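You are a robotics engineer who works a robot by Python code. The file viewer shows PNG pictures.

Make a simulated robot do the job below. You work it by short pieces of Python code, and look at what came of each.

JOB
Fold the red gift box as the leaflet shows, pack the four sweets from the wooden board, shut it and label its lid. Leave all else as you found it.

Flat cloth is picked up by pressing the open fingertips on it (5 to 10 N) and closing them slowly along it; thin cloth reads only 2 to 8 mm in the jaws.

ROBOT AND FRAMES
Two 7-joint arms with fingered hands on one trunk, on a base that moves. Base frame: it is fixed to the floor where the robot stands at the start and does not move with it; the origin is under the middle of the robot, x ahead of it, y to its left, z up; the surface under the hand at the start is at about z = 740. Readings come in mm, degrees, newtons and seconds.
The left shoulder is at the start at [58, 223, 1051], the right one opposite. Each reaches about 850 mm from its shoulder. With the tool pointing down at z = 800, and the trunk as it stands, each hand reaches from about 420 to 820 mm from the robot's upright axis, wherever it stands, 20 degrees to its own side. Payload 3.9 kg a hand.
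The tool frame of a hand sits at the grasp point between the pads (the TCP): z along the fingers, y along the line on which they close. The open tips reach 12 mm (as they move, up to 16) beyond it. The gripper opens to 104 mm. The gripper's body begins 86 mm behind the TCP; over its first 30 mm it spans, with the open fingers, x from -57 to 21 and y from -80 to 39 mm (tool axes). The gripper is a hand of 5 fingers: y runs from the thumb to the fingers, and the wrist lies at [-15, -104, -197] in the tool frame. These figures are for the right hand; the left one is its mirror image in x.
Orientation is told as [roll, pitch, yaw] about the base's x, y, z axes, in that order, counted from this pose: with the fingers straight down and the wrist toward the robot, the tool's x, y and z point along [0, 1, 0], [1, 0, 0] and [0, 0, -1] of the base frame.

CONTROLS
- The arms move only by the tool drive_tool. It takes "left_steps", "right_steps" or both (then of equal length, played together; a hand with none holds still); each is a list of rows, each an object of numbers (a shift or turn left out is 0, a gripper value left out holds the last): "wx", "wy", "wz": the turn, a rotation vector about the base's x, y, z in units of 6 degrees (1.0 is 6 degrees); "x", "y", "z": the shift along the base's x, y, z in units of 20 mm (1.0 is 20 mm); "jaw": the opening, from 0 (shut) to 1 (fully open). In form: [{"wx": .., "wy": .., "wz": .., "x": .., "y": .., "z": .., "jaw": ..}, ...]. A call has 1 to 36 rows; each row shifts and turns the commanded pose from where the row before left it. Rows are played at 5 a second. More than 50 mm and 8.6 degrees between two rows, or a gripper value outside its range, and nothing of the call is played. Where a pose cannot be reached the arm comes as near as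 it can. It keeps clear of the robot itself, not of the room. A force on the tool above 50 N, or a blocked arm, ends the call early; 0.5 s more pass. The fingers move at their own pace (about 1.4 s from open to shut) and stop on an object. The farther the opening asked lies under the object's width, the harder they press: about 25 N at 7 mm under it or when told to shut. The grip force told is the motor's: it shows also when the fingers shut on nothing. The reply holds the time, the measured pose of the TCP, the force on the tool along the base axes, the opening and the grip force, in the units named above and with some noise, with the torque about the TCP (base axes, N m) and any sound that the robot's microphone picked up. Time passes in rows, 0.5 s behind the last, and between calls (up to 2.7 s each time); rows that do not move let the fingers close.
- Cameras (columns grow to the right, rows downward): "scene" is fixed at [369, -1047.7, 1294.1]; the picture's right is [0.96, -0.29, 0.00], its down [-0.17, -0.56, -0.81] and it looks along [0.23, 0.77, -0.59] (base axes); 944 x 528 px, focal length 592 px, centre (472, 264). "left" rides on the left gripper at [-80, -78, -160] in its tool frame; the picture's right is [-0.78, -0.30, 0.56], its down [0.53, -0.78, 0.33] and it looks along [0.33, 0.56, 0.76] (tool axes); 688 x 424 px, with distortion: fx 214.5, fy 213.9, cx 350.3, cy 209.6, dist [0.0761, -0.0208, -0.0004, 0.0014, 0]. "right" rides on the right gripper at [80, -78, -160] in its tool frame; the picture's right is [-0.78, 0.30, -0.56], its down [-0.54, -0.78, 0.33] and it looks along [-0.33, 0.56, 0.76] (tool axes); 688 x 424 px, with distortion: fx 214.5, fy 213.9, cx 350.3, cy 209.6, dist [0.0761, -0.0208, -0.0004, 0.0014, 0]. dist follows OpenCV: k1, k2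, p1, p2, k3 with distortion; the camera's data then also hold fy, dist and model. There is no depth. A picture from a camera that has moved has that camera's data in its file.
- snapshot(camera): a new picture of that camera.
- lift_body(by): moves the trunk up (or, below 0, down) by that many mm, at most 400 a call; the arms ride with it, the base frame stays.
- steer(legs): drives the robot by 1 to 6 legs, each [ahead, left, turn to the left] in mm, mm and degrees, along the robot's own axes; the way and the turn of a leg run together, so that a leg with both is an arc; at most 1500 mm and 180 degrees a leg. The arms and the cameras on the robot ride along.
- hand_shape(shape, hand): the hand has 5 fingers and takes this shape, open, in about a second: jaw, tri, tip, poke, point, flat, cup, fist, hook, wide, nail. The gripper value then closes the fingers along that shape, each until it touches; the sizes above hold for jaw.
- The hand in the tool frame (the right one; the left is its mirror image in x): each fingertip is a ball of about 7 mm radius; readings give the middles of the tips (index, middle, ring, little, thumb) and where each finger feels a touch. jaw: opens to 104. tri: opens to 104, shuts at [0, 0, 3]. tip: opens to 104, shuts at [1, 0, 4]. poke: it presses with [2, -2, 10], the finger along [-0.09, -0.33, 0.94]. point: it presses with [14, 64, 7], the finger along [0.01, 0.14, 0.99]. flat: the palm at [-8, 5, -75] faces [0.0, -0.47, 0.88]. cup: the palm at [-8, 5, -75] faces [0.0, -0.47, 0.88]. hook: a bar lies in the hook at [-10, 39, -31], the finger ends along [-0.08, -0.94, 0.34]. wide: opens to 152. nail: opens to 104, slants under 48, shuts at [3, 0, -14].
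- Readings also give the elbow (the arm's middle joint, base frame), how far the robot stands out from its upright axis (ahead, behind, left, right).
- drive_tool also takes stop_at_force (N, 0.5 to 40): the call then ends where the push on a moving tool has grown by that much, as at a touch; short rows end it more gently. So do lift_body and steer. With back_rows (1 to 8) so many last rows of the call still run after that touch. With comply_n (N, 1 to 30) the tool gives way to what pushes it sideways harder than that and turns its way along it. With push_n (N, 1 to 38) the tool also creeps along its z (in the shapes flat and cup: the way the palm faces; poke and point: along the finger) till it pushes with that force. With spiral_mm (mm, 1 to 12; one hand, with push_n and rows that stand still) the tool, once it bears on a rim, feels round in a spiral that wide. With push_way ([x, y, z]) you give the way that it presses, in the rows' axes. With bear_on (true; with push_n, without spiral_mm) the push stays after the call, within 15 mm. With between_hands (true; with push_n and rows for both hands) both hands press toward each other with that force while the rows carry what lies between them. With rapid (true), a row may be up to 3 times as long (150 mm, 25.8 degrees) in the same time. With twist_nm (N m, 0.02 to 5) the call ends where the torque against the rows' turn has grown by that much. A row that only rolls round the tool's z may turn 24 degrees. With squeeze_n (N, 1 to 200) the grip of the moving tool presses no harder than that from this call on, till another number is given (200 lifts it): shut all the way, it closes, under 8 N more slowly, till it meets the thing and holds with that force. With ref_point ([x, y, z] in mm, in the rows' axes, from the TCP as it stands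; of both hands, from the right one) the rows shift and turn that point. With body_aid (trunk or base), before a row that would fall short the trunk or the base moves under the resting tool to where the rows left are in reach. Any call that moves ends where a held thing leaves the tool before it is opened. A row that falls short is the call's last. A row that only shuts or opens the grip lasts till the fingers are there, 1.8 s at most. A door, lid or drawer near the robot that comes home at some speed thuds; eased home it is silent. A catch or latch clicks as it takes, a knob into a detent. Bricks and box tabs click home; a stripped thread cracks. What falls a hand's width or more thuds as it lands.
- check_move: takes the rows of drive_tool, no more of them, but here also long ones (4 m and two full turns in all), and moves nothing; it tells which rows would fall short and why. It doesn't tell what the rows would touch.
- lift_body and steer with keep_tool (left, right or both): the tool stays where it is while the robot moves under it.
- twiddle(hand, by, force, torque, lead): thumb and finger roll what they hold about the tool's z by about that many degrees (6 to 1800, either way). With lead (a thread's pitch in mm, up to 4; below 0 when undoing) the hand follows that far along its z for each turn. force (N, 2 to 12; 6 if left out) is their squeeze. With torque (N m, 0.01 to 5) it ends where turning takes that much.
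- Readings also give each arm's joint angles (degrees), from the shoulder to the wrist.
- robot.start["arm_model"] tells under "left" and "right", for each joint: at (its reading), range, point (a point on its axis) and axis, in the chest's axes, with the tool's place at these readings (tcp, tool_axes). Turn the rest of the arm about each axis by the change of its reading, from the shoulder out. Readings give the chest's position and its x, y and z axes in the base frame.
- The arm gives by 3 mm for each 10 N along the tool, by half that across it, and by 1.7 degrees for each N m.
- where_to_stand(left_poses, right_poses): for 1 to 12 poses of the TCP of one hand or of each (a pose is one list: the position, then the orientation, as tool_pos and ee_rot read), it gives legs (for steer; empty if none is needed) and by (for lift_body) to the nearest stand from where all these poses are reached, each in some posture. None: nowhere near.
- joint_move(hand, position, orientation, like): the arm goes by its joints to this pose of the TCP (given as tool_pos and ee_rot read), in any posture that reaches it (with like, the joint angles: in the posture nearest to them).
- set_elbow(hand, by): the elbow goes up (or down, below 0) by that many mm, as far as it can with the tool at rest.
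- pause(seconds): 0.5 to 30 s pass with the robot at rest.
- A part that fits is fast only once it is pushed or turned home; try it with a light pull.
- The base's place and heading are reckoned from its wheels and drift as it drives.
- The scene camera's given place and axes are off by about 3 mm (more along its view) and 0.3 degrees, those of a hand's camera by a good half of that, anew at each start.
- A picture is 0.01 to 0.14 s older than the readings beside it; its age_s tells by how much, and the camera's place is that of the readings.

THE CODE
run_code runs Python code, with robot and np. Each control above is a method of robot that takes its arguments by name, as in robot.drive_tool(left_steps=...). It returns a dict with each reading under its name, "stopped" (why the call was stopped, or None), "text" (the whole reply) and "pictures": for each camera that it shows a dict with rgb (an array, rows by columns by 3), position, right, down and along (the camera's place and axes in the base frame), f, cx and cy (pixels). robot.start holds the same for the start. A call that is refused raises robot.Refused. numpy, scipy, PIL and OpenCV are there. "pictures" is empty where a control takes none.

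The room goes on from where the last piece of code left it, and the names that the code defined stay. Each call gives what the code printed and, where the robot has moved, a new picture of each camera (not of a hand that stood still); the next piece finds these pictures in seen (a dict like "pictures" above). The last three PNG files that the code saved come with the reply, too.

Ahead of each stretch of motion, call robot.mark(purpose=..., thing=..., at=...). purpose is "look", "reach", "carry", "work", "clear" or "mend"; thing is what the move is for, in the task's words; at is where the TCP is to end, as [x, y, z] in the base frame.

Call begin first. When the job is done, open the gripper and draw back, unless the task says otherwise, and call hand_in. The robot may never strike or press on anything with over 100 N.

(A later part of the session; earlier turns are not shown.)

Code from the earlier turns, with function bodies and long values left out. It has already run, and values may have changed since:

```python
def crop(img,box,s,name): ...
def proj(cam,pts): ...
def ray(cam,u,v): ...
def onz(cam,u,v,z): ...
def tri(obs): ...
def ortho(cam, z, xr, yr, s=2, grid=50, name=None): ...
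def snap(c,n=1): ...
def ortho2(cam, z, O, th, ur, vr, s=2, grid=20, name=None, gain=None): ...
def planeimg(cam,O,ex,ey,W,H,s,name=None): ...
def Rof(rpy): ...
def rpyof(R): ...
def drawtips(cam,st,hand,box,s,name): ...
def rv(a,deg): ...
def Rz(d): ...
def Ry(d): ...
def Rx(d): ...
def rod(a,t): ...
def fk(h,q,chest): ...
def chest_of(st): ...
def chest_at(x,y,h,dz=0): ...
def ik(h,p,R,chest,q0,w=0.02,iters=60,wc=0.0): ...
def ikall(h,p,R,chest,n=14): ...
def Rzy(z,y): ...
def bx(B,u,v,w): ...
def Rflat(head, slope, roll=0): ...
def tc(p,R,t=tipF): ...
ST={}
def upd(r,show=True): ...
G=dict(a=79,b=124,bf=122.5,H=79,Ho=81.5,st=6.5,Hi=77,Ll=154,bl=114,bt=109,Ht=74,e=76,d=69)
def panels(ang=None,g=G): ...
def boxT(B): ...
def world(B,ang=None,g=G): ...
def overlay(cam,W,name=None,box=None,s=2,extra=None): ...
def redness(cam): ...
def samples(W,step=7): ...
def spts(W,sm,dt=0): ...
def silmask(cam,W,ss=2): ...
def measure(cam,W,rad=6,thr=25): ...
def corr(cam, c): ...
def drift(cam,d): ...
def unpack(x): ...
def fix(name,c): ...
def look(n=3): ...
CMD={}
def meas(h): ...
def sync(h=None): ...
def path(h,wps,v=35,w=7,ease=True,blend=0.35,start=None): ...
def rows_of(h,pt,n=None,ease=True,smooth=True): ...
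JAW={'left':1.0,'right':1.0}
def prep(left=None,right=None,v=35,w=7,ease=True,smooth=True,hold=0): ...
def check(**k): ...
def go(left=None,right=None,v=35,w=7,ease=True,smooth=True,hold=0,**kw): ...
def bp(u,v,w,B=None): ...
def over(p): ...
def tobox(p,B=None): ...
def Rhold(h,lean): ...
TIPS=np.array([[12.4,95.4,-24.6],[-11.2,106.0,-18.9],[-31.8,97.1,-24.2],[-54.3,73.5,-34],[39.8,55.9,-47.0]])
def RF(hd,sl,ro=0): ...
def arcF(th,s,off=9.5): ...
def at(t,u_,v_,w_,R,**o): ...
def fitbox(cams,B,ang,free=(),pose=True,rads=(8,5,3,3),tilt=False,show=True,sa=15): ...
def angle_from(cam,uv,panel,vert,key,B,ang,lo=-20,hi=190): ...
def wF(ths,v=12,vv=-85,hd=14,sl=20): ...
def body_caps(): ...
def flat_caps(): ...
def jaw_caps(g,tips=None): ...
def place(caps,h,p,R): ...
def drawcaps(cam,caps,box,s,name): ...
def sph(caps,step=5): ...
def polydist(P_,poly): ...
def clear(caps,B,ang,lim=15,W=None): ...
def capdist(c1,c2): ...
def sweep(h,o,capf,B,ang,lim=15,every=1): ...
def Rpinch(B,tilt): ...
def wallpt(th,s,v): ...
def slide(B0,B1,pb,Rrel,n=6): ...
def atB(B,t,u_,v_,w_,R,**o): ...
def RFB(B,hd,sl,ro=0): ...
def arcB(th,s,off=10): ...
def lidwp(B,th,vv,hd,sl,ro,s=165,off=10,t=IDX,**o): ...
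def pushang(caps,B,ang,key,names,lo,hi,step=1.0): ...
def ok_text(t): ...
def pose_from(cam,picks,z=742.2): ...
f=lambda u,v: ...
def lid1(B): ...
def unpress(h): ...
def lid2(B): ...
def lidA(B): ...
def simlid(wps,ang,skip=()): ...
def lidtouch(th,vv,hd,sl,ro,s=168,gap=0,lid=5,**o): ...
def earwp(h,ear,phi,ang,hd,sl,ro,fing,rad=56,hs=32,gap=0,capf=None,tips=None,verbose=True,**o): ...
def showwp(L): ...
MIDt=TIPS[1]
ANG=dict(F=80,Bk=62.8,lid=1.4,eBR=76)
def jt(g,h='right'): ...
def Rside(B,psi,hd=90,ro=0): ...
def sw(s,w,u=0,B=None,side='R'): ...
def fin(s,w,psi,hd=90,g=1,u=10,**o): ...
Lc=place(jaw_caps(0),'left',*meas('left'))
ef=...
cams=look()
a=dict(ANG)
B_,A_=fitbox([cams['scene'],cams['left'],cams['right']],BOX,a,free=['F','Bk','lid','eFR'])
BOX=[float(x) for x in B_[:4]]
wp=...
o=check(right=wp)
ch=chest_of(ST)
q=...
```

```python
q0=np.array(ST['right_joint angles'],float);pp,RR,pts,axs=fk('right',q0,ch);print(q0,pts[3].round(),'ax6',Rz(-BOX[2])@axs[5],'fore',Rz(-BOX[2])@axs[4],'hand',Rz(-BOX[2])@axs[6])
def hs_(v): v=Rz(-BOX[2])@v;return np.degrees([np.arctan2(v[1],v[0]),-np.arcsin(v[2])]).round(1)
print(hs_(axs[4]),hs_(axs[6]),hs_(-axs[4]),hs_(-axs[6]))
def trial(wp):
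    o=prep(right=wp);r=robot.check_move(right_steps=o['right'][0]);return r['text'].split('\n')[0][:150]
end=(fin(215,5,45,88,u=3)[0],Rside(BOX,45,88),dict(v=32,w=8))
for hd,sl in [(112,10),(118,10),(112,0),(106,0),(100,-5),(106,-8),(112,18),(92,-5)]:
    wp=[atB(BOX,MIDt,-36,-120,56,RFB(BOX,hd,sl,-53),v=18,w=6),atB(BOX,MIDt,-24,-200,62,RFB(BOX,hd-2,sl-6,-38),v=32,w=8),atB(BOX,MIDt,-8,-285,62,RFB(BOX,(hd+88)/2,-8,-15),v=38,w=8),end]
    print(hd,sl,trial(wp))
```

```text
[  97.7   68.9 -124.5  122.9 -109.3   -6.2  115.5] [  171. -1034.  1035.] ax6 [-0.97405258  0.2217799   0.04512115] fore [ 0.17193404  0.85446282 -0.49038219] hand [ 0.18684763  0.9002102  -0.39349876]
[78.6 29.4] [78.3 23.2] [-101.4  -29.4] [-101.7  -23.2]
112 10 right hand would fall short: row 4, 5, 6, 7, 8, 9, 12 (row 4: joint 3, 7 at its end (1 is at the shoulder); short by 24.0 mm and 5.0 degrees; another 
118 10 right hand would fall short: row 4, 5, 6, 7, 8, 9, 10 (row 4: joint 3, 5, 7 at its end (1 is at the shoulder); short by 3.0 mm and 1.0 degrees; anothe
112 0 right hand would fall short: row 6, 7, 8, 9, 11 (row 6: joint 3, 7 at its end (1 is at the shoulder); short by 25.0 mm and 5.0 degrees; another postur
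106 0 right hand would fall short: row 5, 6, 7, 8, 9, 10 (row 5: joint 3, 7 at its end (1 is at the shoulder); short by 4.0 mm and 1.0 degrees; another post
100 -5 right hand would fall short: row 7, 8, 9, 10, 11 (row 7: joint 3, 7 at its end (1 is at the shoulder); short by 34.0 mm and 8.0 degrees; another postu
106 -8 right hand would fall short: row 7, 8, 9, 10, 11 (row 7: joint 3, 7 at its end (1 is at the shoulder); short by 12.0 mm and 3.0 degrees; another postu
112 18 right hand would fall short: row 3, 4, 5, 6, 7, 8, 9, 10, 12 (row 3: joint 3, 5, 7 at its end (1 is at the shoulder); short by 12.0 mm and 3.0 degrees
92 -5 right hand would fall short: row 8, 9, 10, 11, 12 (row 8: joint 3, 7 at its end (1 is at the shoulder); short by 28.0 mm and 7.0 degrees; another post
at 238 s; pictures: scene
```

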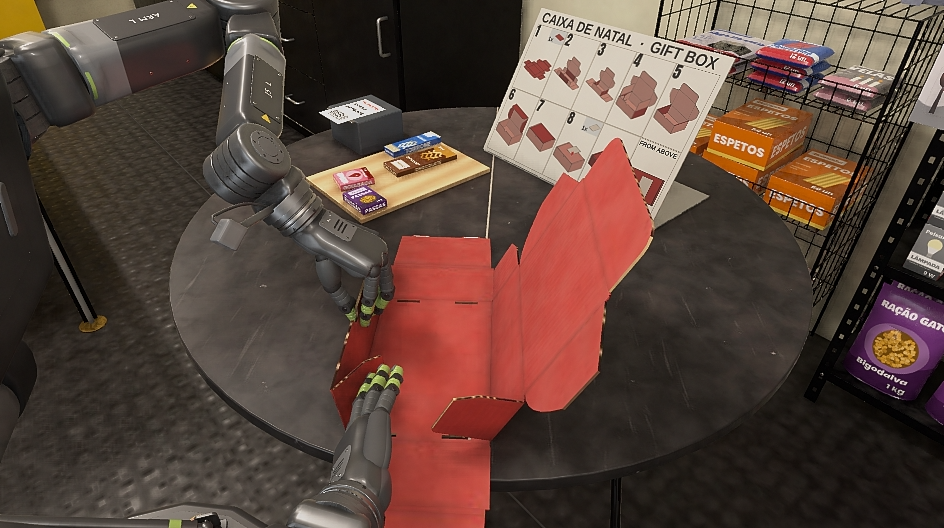

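```python
for (h1,s1),(h2,s2),(h3,s3) in [((92,16),(96,16),(92,5)),((95,18),(100,20),(94,5)),((101,24),(104,22),(94,5)),((101,22),(100,20),(92,8)),((90,14),(94,14),(92,8)),((98,17),(98,17),(92,8))]:
    wp=[atB(BOX,MIDt,-36,-120,56,RFB(BOX,h1,s1,-53),v=18,w=6),atB(BOX,MIDt,-24,-200,62,RFB(BOX,h2,s2,-45),v=32,w=8),atB(BOX,MIDt,-8,-285,62,RFB(BOX,h3,s3,-22),v=38,w=8),end]
    print(h1,s1,h2,s2,trial(wp))
w1=[atB(BOX,MIDt,-36,-125,56,RFB(BOX,98,13,-53),v=18),atB(BOX,MIDt,-25,-190,66,RFB(BOX,92,14,-50),v=30,w=8)]
print(trial(w1))
qa,ep,er,_=ik('right',*w1[-1][:2],ch,q0);qb,ep2,er2,_=ik('right',end[0],end[1],ch,[62,80,-110,90,35,70,15]);print(qa.round(),qb.round(),ep2)
for t in np.linspace(0,1,11):
    p,R,_,_=fk('right',qa+(qb-qa)*t,ch);print(round(t,1),tobox(p+R@MIDt,BOX).round(),clear(place(flat_caps(),'right',p,R),BOX,ANG,45))
```

```text
92 16 96 16 every row is in reach
95 18 100 20 every row is in reach
101 24 104 22 every row is in reach
101 22 100 20 right hand would fall short: row 3, 4, 5, 6, 7, 8, 9 (row 3: joint 3 at its end (1 is at the shoulder); short by 13.0 mm and 3.0 degrees; another post
90 14 94 14 every row is in reach
98 17 98 17 right hand would fall short: row 4, 5, 6, 7, 8, 9 (row 4: joint 3 at its end (1 is at the shoulder); short by 25.0 mm and 3.0 degrees; another posture
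right hand would fall short: row 5, 6 (row 5: joint 3, 5, 7 at its end (1 is at the shoulder); short by 26.0 mm and 3.0 degrees; another posture of th
[ 118.   87. -144.  127. -161.   -4.  169.] [  67.   82. -109.   84.   14.   70.   38.] 0.004347638095824623
0.0 [ -16. -175.   59.] {'eFR': (42, 'M'), 'eBR': (43, 'M'), 'oR': (34, 'I'), 'sR': (33, 'T'), 'iR': (22, 'T')}
0.1 [  27. -213.   11.] {'oR': (6, 'M'), 'sR': (2, 'M'), 'iR': (-10, 'T'), 'table': (43, 'M')}
0.2 [  45. -256.  -41.] {'iR': (-9, 'L')}
0.3 [  38. -296.  -87.] {}
0.4 [  12. -324. -119.] {}
0.5 [ -22. -336. -131.] {}
0.6 [ -52. -333. -122.] {}
0.7 [ -67. -320.  -93.] {}
0.8 [ -62. -308.  -50.] {'iR': (44, 'M')}
0.9 [ -36. -306.    1.] {'iR': (10, 'M')}
1.0 [   4. -321.   54.] {}
at 238 s; pictures: scene
```

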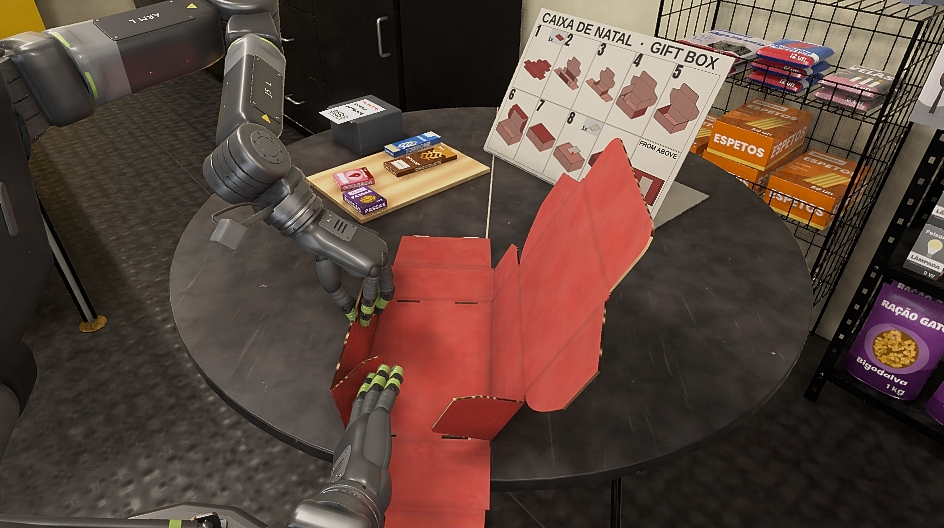

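```python
end=(fin(212,-35,52,88,u=3)[0],Rside(BOX,52,88),dict(v=32,w=8))
wp=[atB(BOX,MIDt,-36,-122,58,RFB(BOX,93,17,-53),v=18,w=6),atB(BOX,MIDt,-24,-200,68,RFB(BOX,98,18,-45),v=32,w=8),atB(BOX,MIDt,-8,-292,68,RFB(BOX,93,5,-22),v=38,w=8),end]
t=trial(wp);print(t)
o=prep(right=wp);sweep('right',o,lambda g:flat_caps(),BOX,ANG,lim=25)
if 'every row' in t:
    robot.mark(purpose='reach',thing='right side wall of the red gift box',at=[float(x) for x in end[0]])
    r=go(right=wp)
    if not r['stopped'] and 'out of reach' not in r['text']:
        r=upd(robot.hand_shape(shape='jaw',hand='right'));JAW['right']=1
cams=look()
B_,A_=fitbox([cams['scene'],cams['left'],cams['right']],BOX,ANG,free=['F','Bk','lid','eFR','eBR','oR'])
overlay(cams['left'],world(B_,A_),'l.png',box=(200,0,688,330),s=3);overlay(cams['scene'],world(B_,A_),'s.png')
```

```text
every row is in reach
0 [15, -167, 22] {'F': (13, 'I'), 'eFR': (-9, 'I'), 'oR': (13, 'T'), 'sR': (22, 'Tb'), 'iR': (24, 'Tb'), 'table': (17, 'T')}
1 [15, -177, 25] {'F': (14, 'I'), 'eFR': (-9, 'M'), 'oR': (16, 'T'), 'sR': (25, 'Tb'), 'table': (22, 'T')}
2 [15, -191, 29] {'F': (18, 'I'), 'eFR': (-10, 'I'), 'oR': (20, 'T')}
3 [16, -209, 33] {'eFR': (-10, 'M'), 'oR': (24, 'T')}
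4 [19, -233, 37] {'eFR': (8, 'M')}
5 [23, -261, 39] {}
6 [26, -289, 40] {}
7 [24, -315, 33] {}
8 [19, -339, 25] {}
9 [15, -362, 15] {}
10 [10, -377, 3] {}
11 [6, -379, -14] {}
12 [1, -378, -33] {}
13 [-3, -376, -51] {}
14 [-7, -375, -68] {}
15 [-9, -374, -79] {}
t 241.9 stopped: None
  left [403.4, -462.0, 799.8] [-0.6, -2.9, -23.8] F [-1.4, -1.8, 7.9] M [-0.03, 0.01, -0.04] gap 0.0 24.9 q [107, 37, -110, 133, 41, -66, 87]
  right [343.2, -855.5, 663.4] [0.0, -52.2, 69.5] F [0.2, 0.4, 0.2] M [0.04, 0.03, 0.0] gap 96.1 0.0 q [61, 71, -114, 71, 25, 81, 28]
  > left_touch: [[-6.0, 0.1, 4.7], [11.2, -1.0, 4.1], [26.9, -2.9, -0.2], -, [0.1, -2.6, 2.4]]
  > right joints allow a turn about the tool's z of: [100.0, -230.0]
   right rows 15 off [-2.2  1.3 -0.6] 0.4
t 242.8 stopped: None
  left [403.5, -461.9, 799.8] [-0.6, -2.9, -23.6] F [-2.1, -0.1, 8.9] M [-0.05, 0.02, -0.03] gap 0.0 25.1 q [106, 37, -110, 133, 41, -66, 87]
  right [345.0, -854.0, 663.1] [-0.3, -52.2, 69.6] F [-0.7, 0.7, -0.3] M [-0.01, -0.01, 0.0] gap 98.5 0.2 q [62, 71, -114, 71, 25, 81, 28]
  > left_touch: [[-7.2, -0.2, 5.9], [11.8, -0.7, 3.6], [26.8, -2.3, 0.2], -, [0.5, -3.5, 2.7]]
fit [ 474.6 -505.1  -18.8  742.2    0.     0. ] {'F': 84.3, 'Bk': 62.5, 'lid': 1.0, 'eFR': 82.6, 'eBR': 80.6, 'oR': 0.6} n [241, 156, 206] res 0.73
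l.png box (200, 0, 688, 330) scale 3
s.png box (289, 111, 677, 528) scale 2.638
at 243 s; pictures: scene, right, l.png, s.png
```

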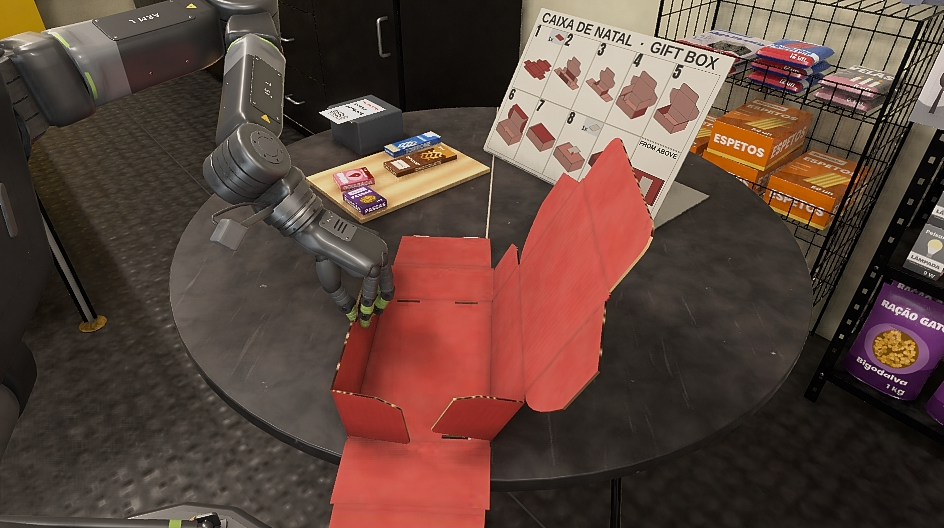

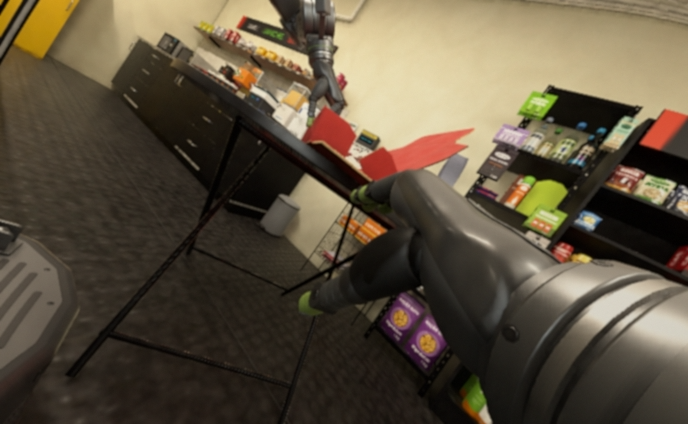

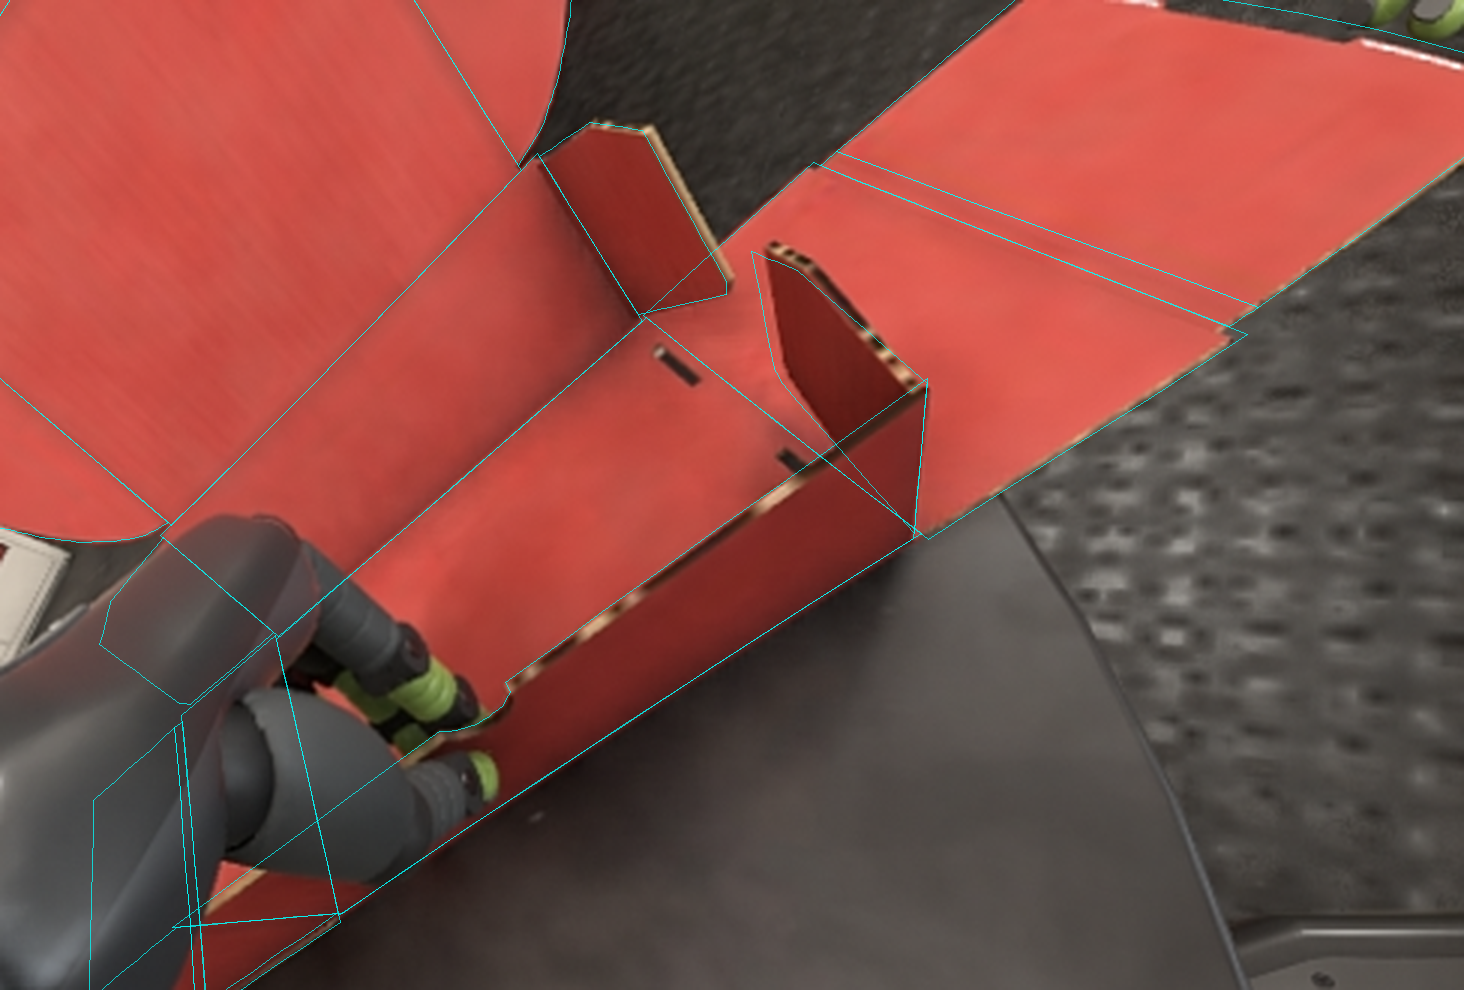

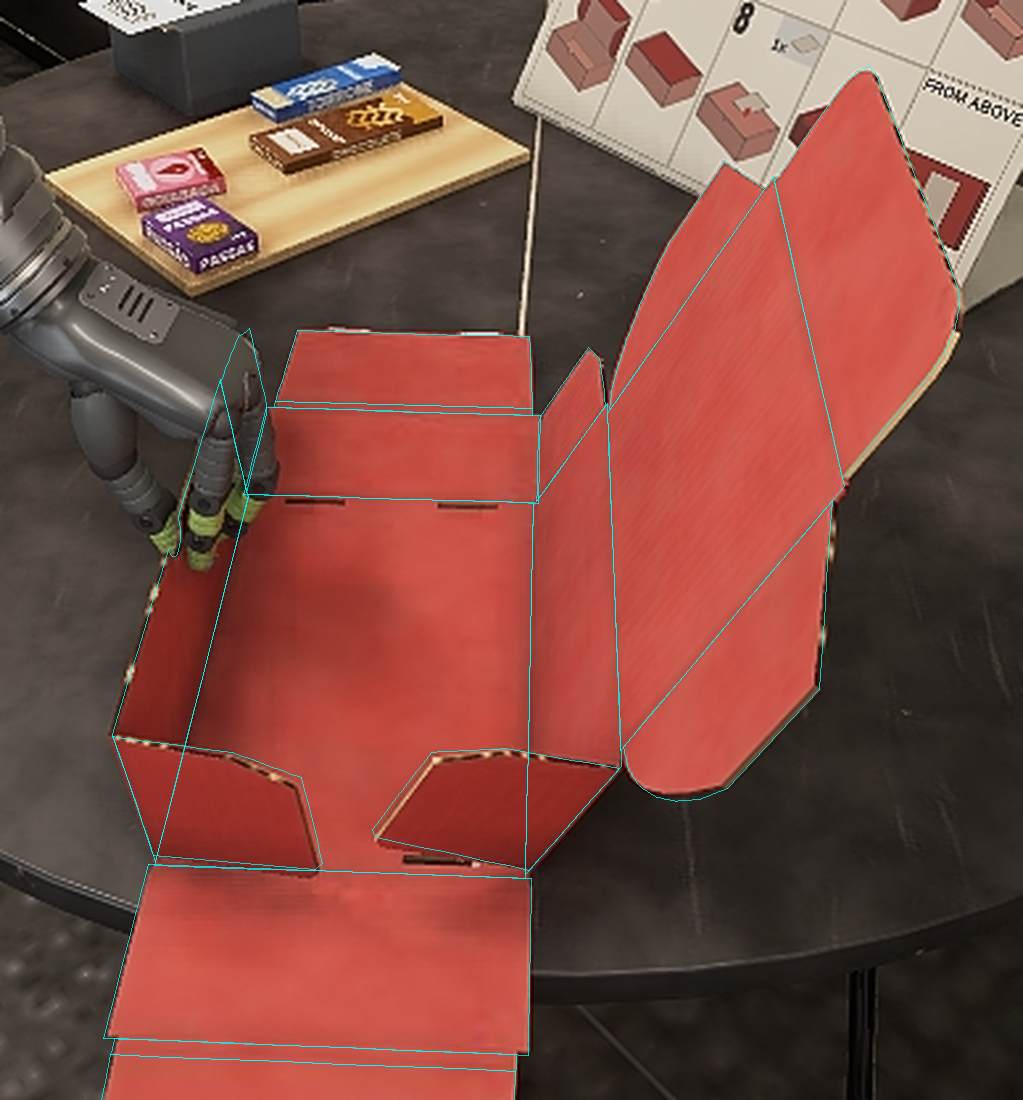

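```python
BOX=[float(x) for x in B_[:4]];ANG.update(F=84.3,Bk=62.5,lid=1,eFR=80,eBR=78)
print(ST['right_fingertips'])
def sideang(th,be,side='R',ang=None):
    a=dict(ang or ANG);a.update({'o'+side:th,'s'+side:be/2,'i'+side:be/2});return a
def two(sF,wF,sT,wT,u=3,hd=90,**o):
    """middle fingertip and thumb tip at these places of the (s,w) plane"""
    d=np.array([sT-sF,wF-wT]);D=np.linalg.norm(d);g=float(np.clip((D-15)/104,0,1));t=jt(g);e=(t[1]-t[4])[1:]
    psi=np.degrees(np.arctan2(d[1],d[0])+np.arctan2(e[1],e[0]));R=Rside(BOX,psi,hd)
    return (sw(sF,wF,u)-R@t[1],R,dict(o,jaw=g))
def state(p,R,g,h='right',side='R'):
    caps=place(jaw_caps(g),h,p,R);P_,Rr,N=sph(caps,4)
    for x in np.arange(268,-1,-2.):
        th=min(x,90);be=max(x-90,0)+0;W=world(BOX,sideang(th,be,side))
        d=polydist(P_,W['i'+side])-Rr-1.3;j=d.argmin()
        if d[j]<0:
            _,fr=panels(sideang(th,be,side));Rf_,tf=fr['i'+side];R_,t_=boxT(BOX);loc=Rf_.T@(R_.T@(P_[j]-t_)-tf)
            return dict(th=th,be=be,by=N[j],r=round(loc[0]),other=clear(caps,BOX,sideang(th,be,side),14,{k:v for k,v in W.items() if k!='i'+side}))
    return clear(caps,BOX,ANG,30)
A1=[fin(150,-52,58,89,u=3,v=30),fin(104,-42,62,90,u=3,v=22),fin(106,0,62,u=3,v=18),fin(103,45,62,u=3,v=20),fin(84,88,62,u=3,v=20),fin(50,120,62,u=3,v=20),fin(12,136,62,u=3,v=16),fin(-14,134,61,u=3,v=12)]
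for p,R,o in A1: print(state(p,R,o['jaw']),[np.round([-tobox(p+R@t,BOX)[1]-G['b'],tobox(p+R@t,BOX)[2]]).tolist() for t in jt(o['jaw'])[[1,4]]])
A2=[two(-34,123,22,38),two(-49,106,12,42),two(-55,88,9.5,43),two(-54,68,9.5,42),two(-46,50,9.5,40),two(-32,38,9.5,37),two(-15,35,9.5,35)]
for p,R,o in A2: print(np.round(rpyof(R)),round(o['jaw'],2),state(p,R,o['jaw']))
print(trial(A1+A2))
```

```text
[[5.9, 58.0, 2.6], [-10.9, 59.6, 4.1], [-27.8, 65.2, -1.3], [-44.3, 60.3, -22.0], [7.9, -53.3, 4.4]]
{'iR': (14, 'Mp')} [[150.0, -52.0], [215.0, -152.0]]
{'th': np.float64(0.0), 'be': 0, 'by': 'Mp', 'r': 51, 'other': {}} [[104.0, -42.0], [162.0, -146.0]]
{'th': np.float64(16.0), 'be': 0, 'by': 'Mp', 'r': 57, 'other': {}} [[106.0, 0.0], [164.0, -104.0]]
{'th': np.float64(32.0), 'be': 0, 'by': 'Mp', 'r': 71, 'other': {}} [[103.0, 45.0], [161.0, -59.0]]
{'th': np.float64(50.0), 'be': 0, 'by': 'M', 'r': 35, 'other': {}} [[84.0, 88.0], [142.0, -16.0]]
{'th': np.float64(70.0), 'be': 0, 'by': 'M', 'r': 44, 'other': {}} [[50.0, 120.0], [108.0, 16.0]]
{'th': np.float64(88.0), 'be': 0, 'by': 'M', 'r': 50, 'other': {}} [[12.0, 136.0], [70.0, 32.0]]
{'th': 90, 'be': np.float64(26.0), 'by': 'M', 'r': 49, 'other': {}} [[-14.0, 134.0], [45.0, 31.0]]
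[  0. -58.  71.] 0.83 {'th': 90, 'be': np.float64(50.0), 'by': 'M', 'r': 48, 'other': {'eFR': (1, 'T'), 'oR': (12, 'T')}}
[  0. -47.  71.] 0.71 {'th': 90, 'be': np.float64(76.0), 'by': 'M', 'r': 49, 'other': {'eFR': (-9, 'T'), 'oR': (2, 'T')}}
[  0. -36.  71.] 0.61 {'th': 90, 'be': np.float64(96.0), 'by': 'M', 'r': 49, 'other': {'eFR': (-9, 'T'), 'oR': (-1, 'T')}}
[  0. -24.  71.] 0.52 {'th': 90, 'be': np.float64(118.0), 'by': 'M', 'r': 50, 'other': {'eFR': (-9, 'T'), 'oR': (-1, 'T')}}
[  0. -12.  71.] 0.4 {'th': 90, 'be': np.float64(138.0), 'by': 'M', 'r': 50, 'other': {'eFR': (-9, 'T'), 'oR': (-1, 'T')}}
[ 0. -3. 71.] 0.25 {'th': 90, 'be': np.float64(160.0), 'by': 'M', 'r': 49, 'other': {'eFR': (-10, 'T'), 'oR': (-1, 'T'), 'sR': (13, 'Tb')}}
[ 0. -3. 71.] 0.09 {'th': 90, 'be': np.float64(178.0), 'by': 'I', 'r': 45, 'other': {'eFR': (-9, 'T'), 'oR': (-1, 'T'), 'sR': (11, 'L')}}
every row is in reach
at 243 s; pictures: scene
```

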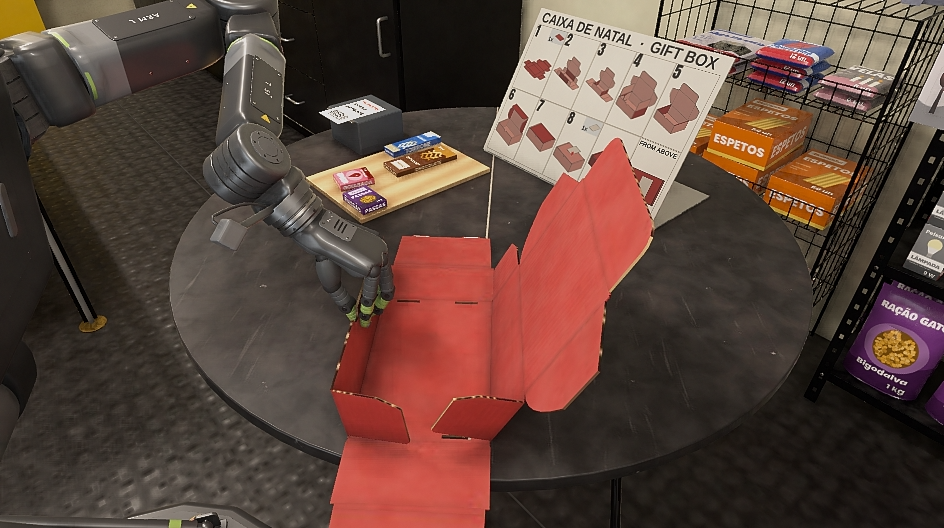

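```python
A1=[fin(165,-57,57,89,u=3,v=28),fin(108,-48,62,90,u=3,v=24),fin(104,0,62,u=3,v=18),fin(101,45,62,u=3,v=19),fin(84,88,62,u=3,v=19),fin(50,120,62,u=3,v=18),fin(12,136,62,u=3,v=14),fin(-14,134,61,u=3,v=10)]
print(trial(A1))
robot.mark(purpose='work',thing='right side wall of the red gift box',at=[float(x) for x in A1[-1][0]])
r=go(right=A1)
cams=look()
a=sideang(90,26);a.update(eFR=90,eBR=90)
B_,A_=fitbox([cams['scene'],cams['left'],cams['right']],BOX,a,free=['F','Bk','lid','oR','sR','iR'])
overlay(cams['left'],world(B_,A_),'l.png',box=(200,0,688,330),s=3);overlay(cams['scene'],world(B_,A_),'s.png')
```

```text
every row is in reach
t 247.6 stopped: None
  left [403.4, -462.0, 799.6] [-0.6, -2.9, -23.6] F [-0.8, -1.5, 8.8] M [-0.05, -0.03, 0.0] gap 0.0 25.0 q [106, 37, -111, 133, 41, -66, 87]
  right [420.8, -635.3, 828.3] [-0.3, -61.4, 71.5] F [-0.8, -1.5, 0.0] M [0.14, -0.01, -0.01] gap 96.3 0.0 q [76, 66, -104, 107, 33, 44, 30]
  > left_touch: [[-6.4, 0.2, 4.9], [10.8, -0.9, 4.4], [25.9, -3.4, -1.0], -, [-0.3, -3.3, 2.0]]
  > right_touch: [-, [-9.0, 60.6, 11.0], -, -, -]
  > right joints allow a turn about the tool's z of: [90.0, -240.0]
   right rows 22 off [-0.7  0.7  1. ] 0.4
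fit [ 473.6 -504.9  -18.8  742.2    0.     0. ] {'F': 84.1, 'Bk': 60.9, 'lid': 2.9, 'oR': 91.1, 'sR': 9.0, 'iR': 13.1} n [233, 149, 220] res 0.85
l.png box (200, 0, 688, 330) scale 3
s.png box (305, 111, 677, 469) scale 3.073
at 249 s; pictures: scene, right, l.png, s.png
```

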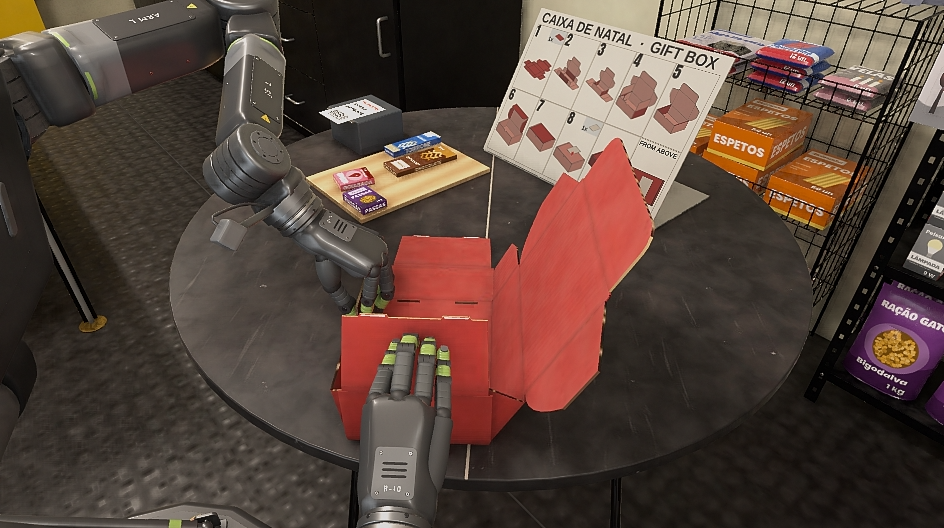

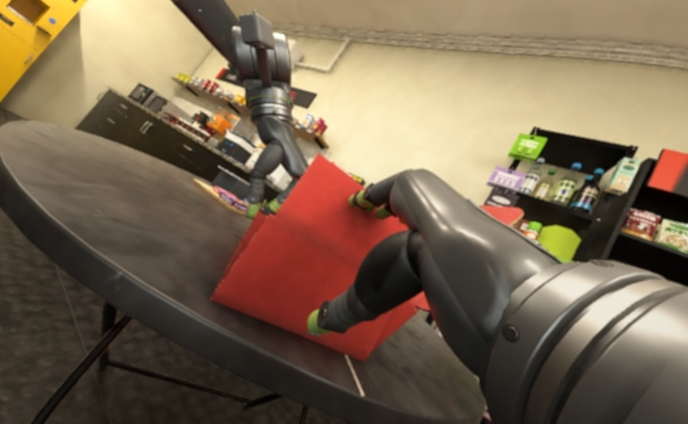

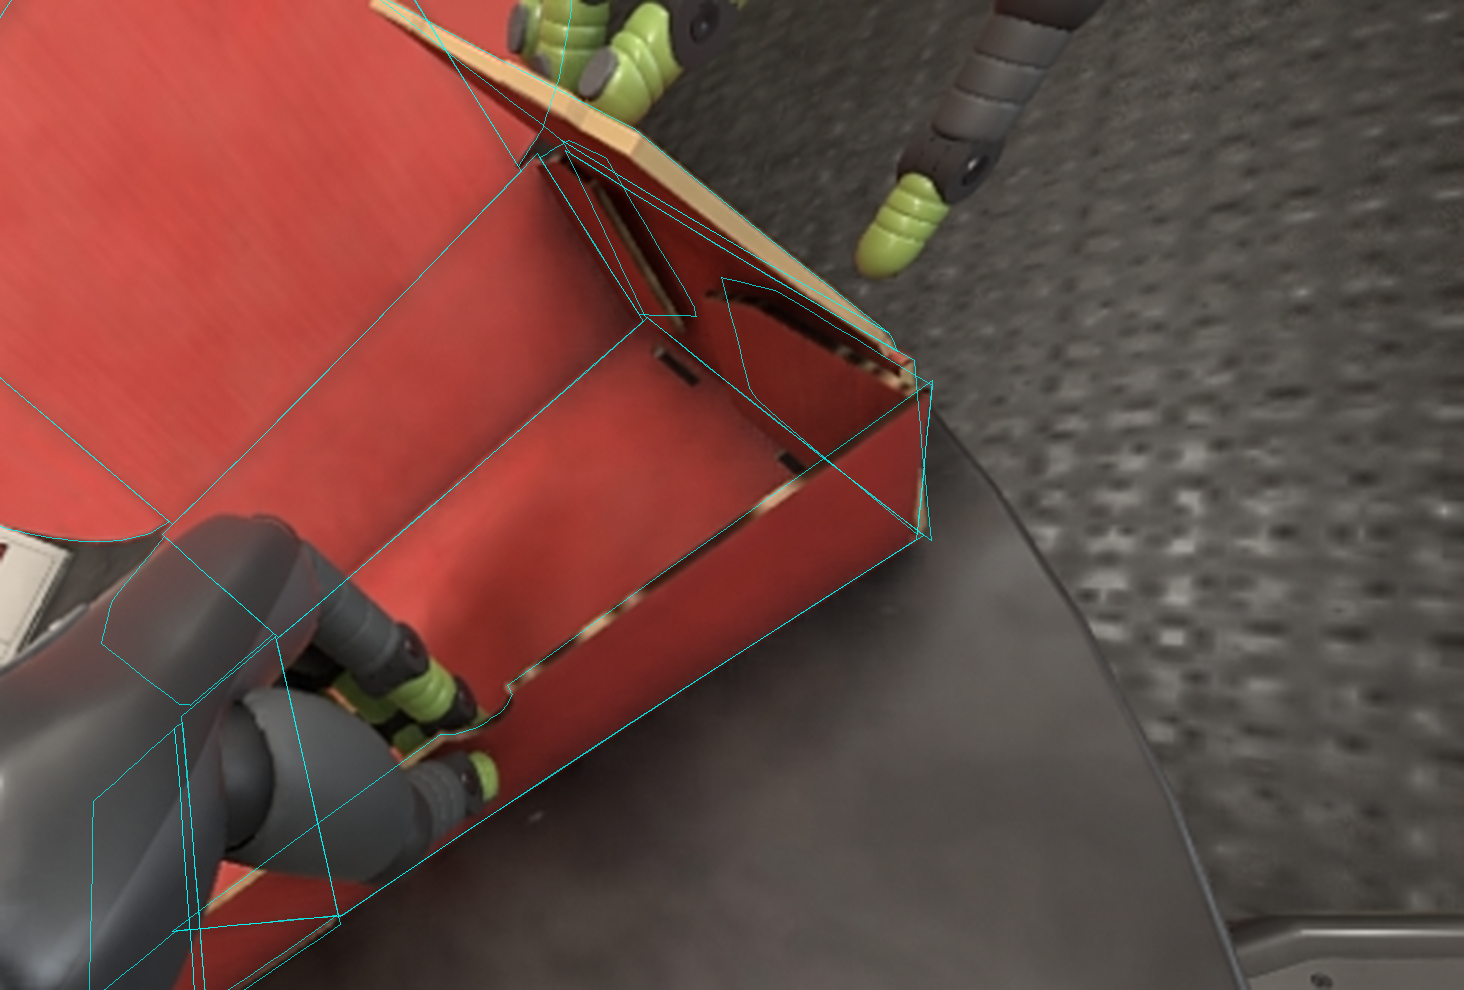

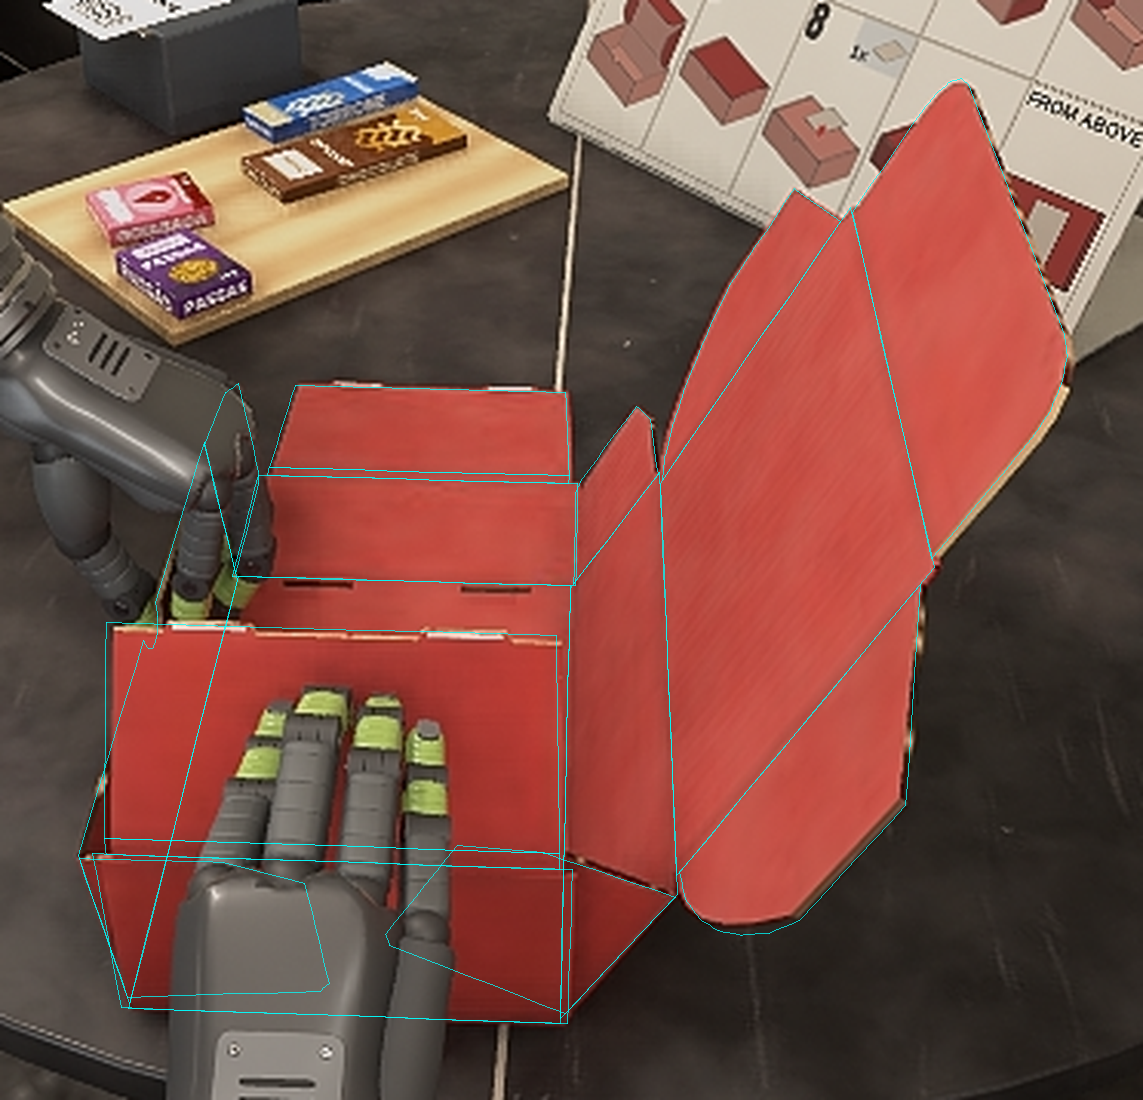

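```python
BOX=[float(x) for x in B_[:4]];ANG.update(F=84.1,Bk=61,lid=2.5,eFR=95,eBR=97)
A2=[two(-34,123,22,38,v=9,w=4),two(-49,106,12,42,v=9,w=4),two(-55,88,9,44,v=9,w=4),two(-55,78,8.5,44,v=8,w=4)]
print(trial(A2))
robot.mark(purpose='work',thing='right inner wall of the red gift box',at=[float(x) for x in A2[-1][0]])
r=go(right=A2)
print(ST['right_fingertips'])
cams=look()
a=sideang(90,105)
B_,A_=fitbox([cams['scene'],cams['left'],cams['right']],BOX,a,free=['F','Bk','lid','oR','sR','iR'])
crop(cams['left']['rgb'],(330,0,600,220),5,'l.png');overlay(cams['scene'],world(B_,A_),'s.png')
```

```text
every row is in reach
t 254.3 stopped: None
  left [401.8, -460.6, 800.3] [-0.4, -2.8, -23.2] F [-1.6, 1.4, 8.9] M [-0.04, -0.06, 0.07] gap 0.0 24.9 q [106, 37, -111, 133, 41, -67, 88]
  right [433.2, -593.8, 816.9] [-0.3, -30.9, 71.9] F [1.0, 1.6, 17.4] M [0.53, -0.29, 0.05] gap 54.3 0.0 q [111, 56, -128, 116, 19, 13, 59]
  > left_touch: [[-5.6, 0.5, 5.0], [9.1, -1.2, 3.9], [26.0, -3.6, -0.2], -, [-0.5, -4.0, 1.6]]
  > right_touch: [[9.2, 37.0, 10.9], [-9.0, 37.9, 11.4], [-30.7, 31.1, 8.7], -, -]
  > right joints allow a turn about the tool's z of: [160.0, -270.0]
   right rows 11 off [-0.4  4.   9.8] 1.6
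[[5.9, 35.2, 3.7], [-10.9, 37.8, 3.5], [-27.7, 30.6, 0.9], [-41.8, 28.2, -12.4], [-0.4, -32.3, 3.0]]
fit [ 472.8 -508.   -18.6  742.2    0.     0. ] {'F': 82.8, 'Bk': 72.1, 'lid': -10.4, 'oR': 94.7, 'sR': 52.5, 'iR': 52.5} n [113, 65, 124] res 0.5
s.png box (303, 110, 671, 471) scale 3.047
at 254 s; pictures: scene, right, l.png, s.png
```

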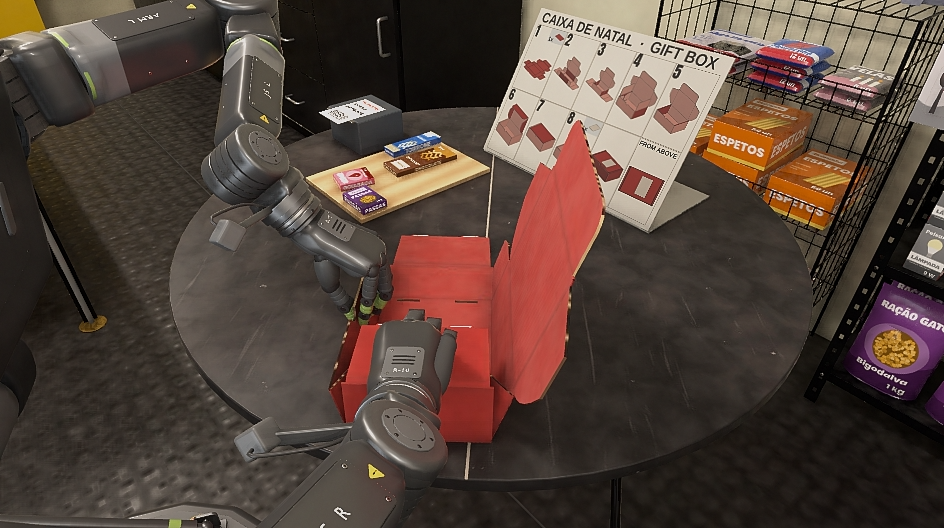

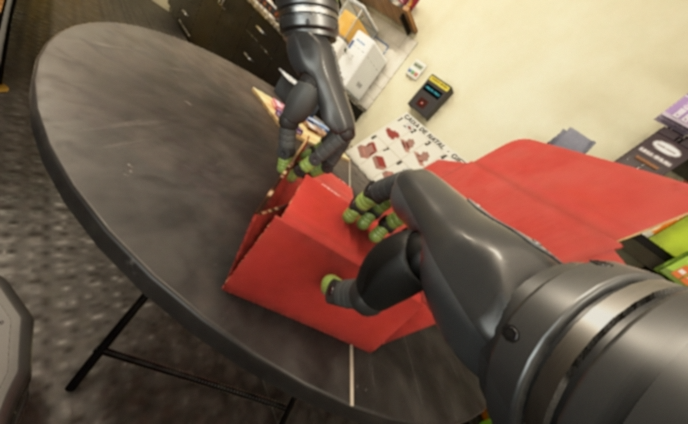

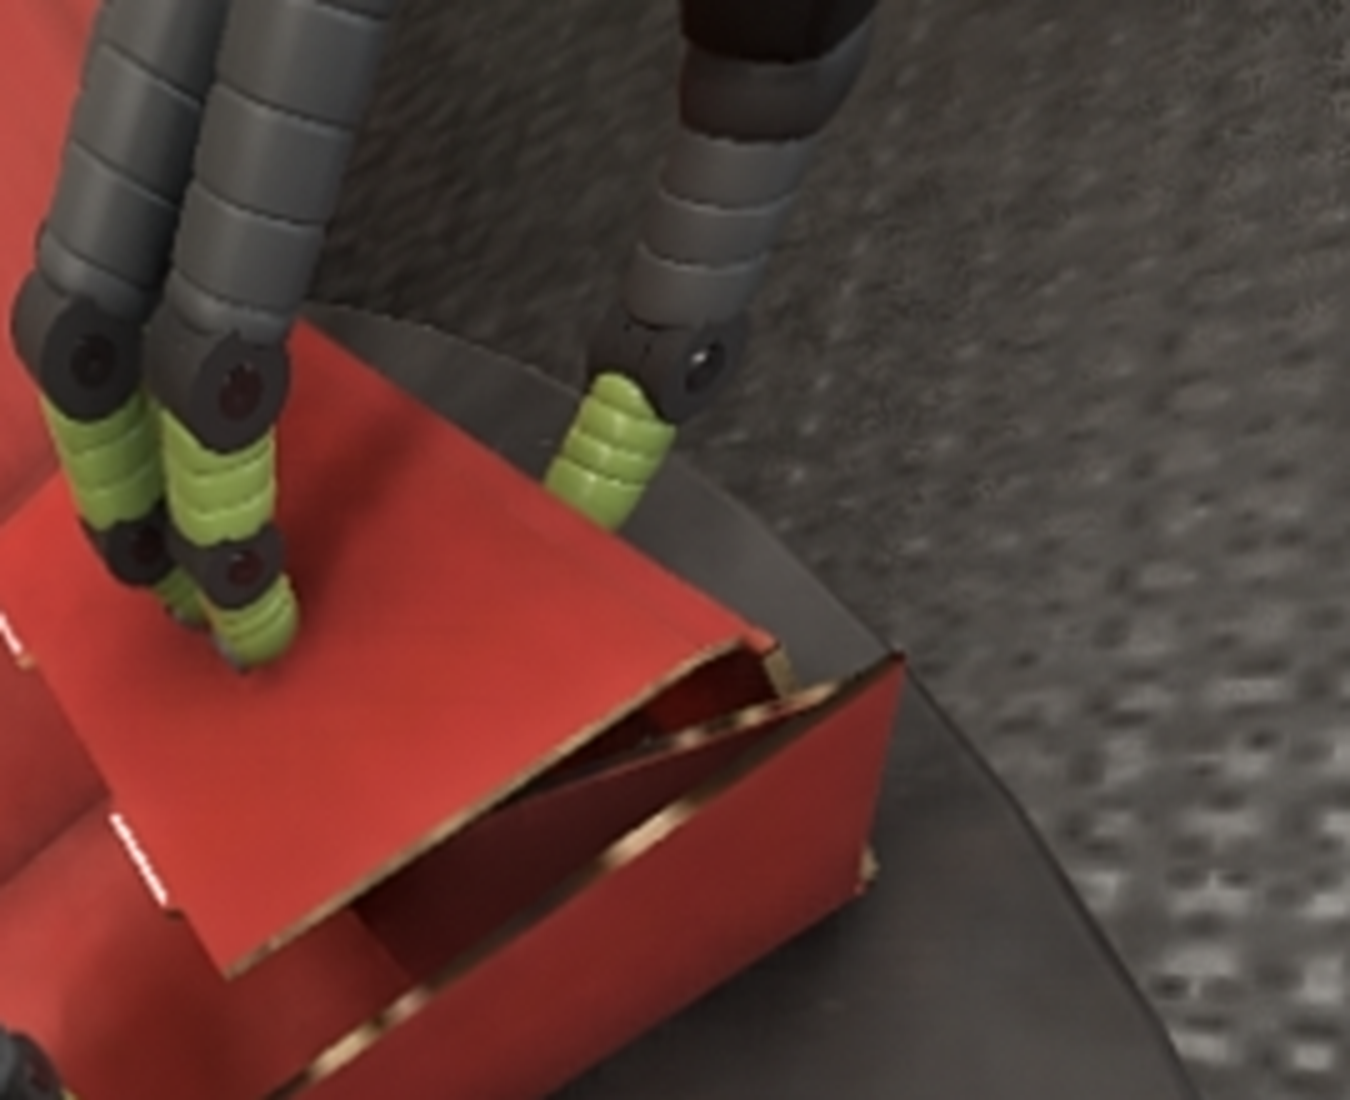

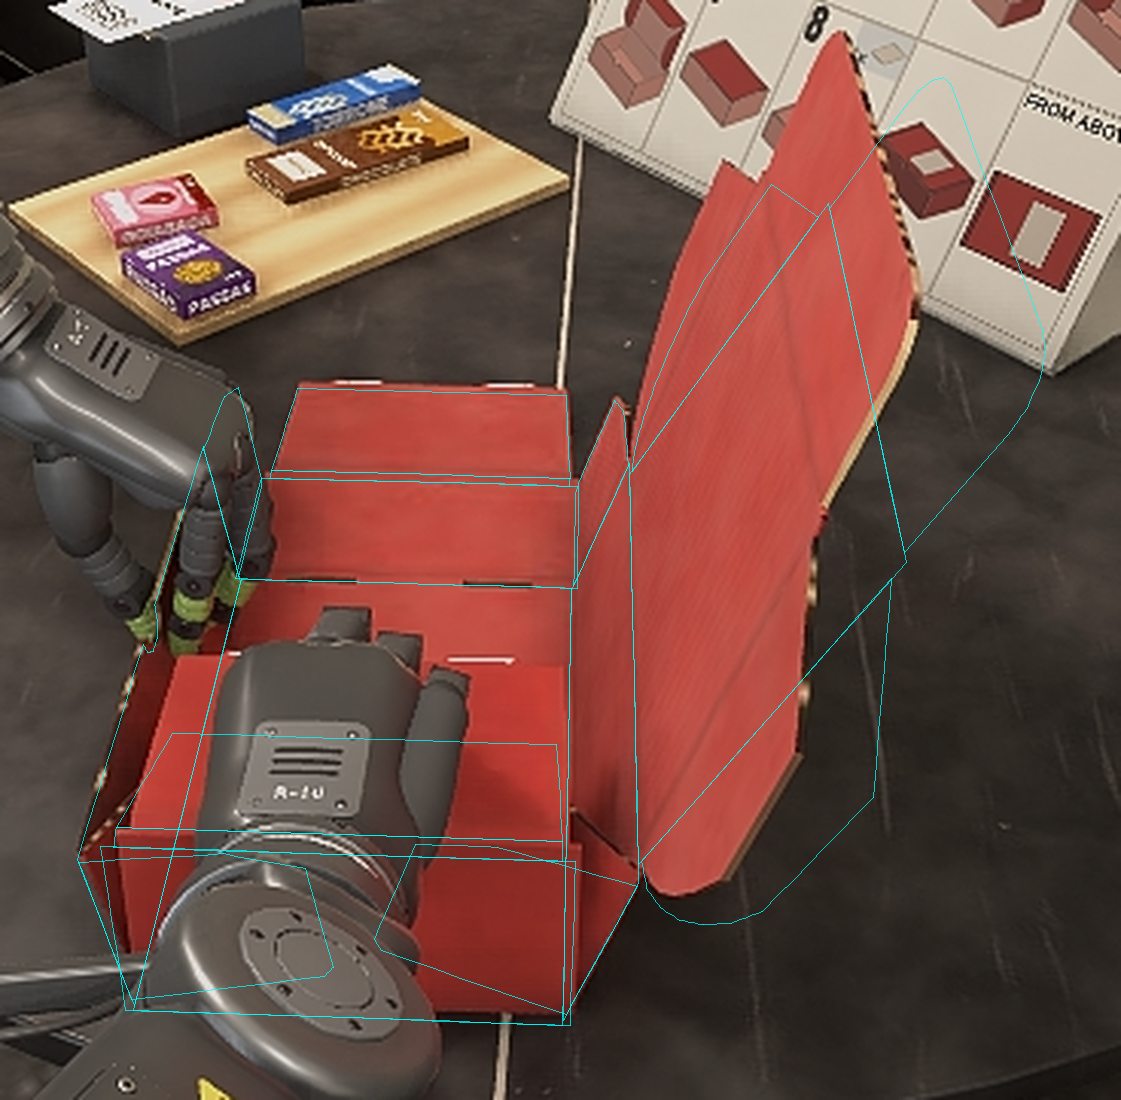

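```python
a=dict(ANG);a.update(oR=101,sR=40,iR=40,eFR=128,eBR=125,Bk=72,lid=2,F=82)
B_,A_=fitbox([cams['scene'],cams['left'],cams['right']],[473,-505,-18.6,742.2],a,free=['F','Bk','lid','oR','sR','iR','eFR'])
overlay(cams['left'],world(B_,A_),'l.png',box=(330,0,600,220),s=5);overlay(cams['scene'],world(B_,A_),'s.png',box=(310,280,580,460),s=5);overlay(cams['right'],world(B_,A_),'r.png',box=(200,130,470,370),s=4.5)
```

```text
fit [ 472.7 -507.8  -18.5  742.2    0.     0. ] {'F': 82.7, 'Bk': 72.8, 'lid': -0.6, 'oR': 101.2, 'sR': 40.0, 'iR': 40.0, 'eFR': 133.8} n [193, 116, 177] res 0.54
l.png box (330, 0, 600, 220) scale 5
s.png box (310, 280, 580, 460) scale 5
r.png box (200, 130, 470, 370) scale 4.5
at 254 s; pictures: l.png, s.png, r.png
```

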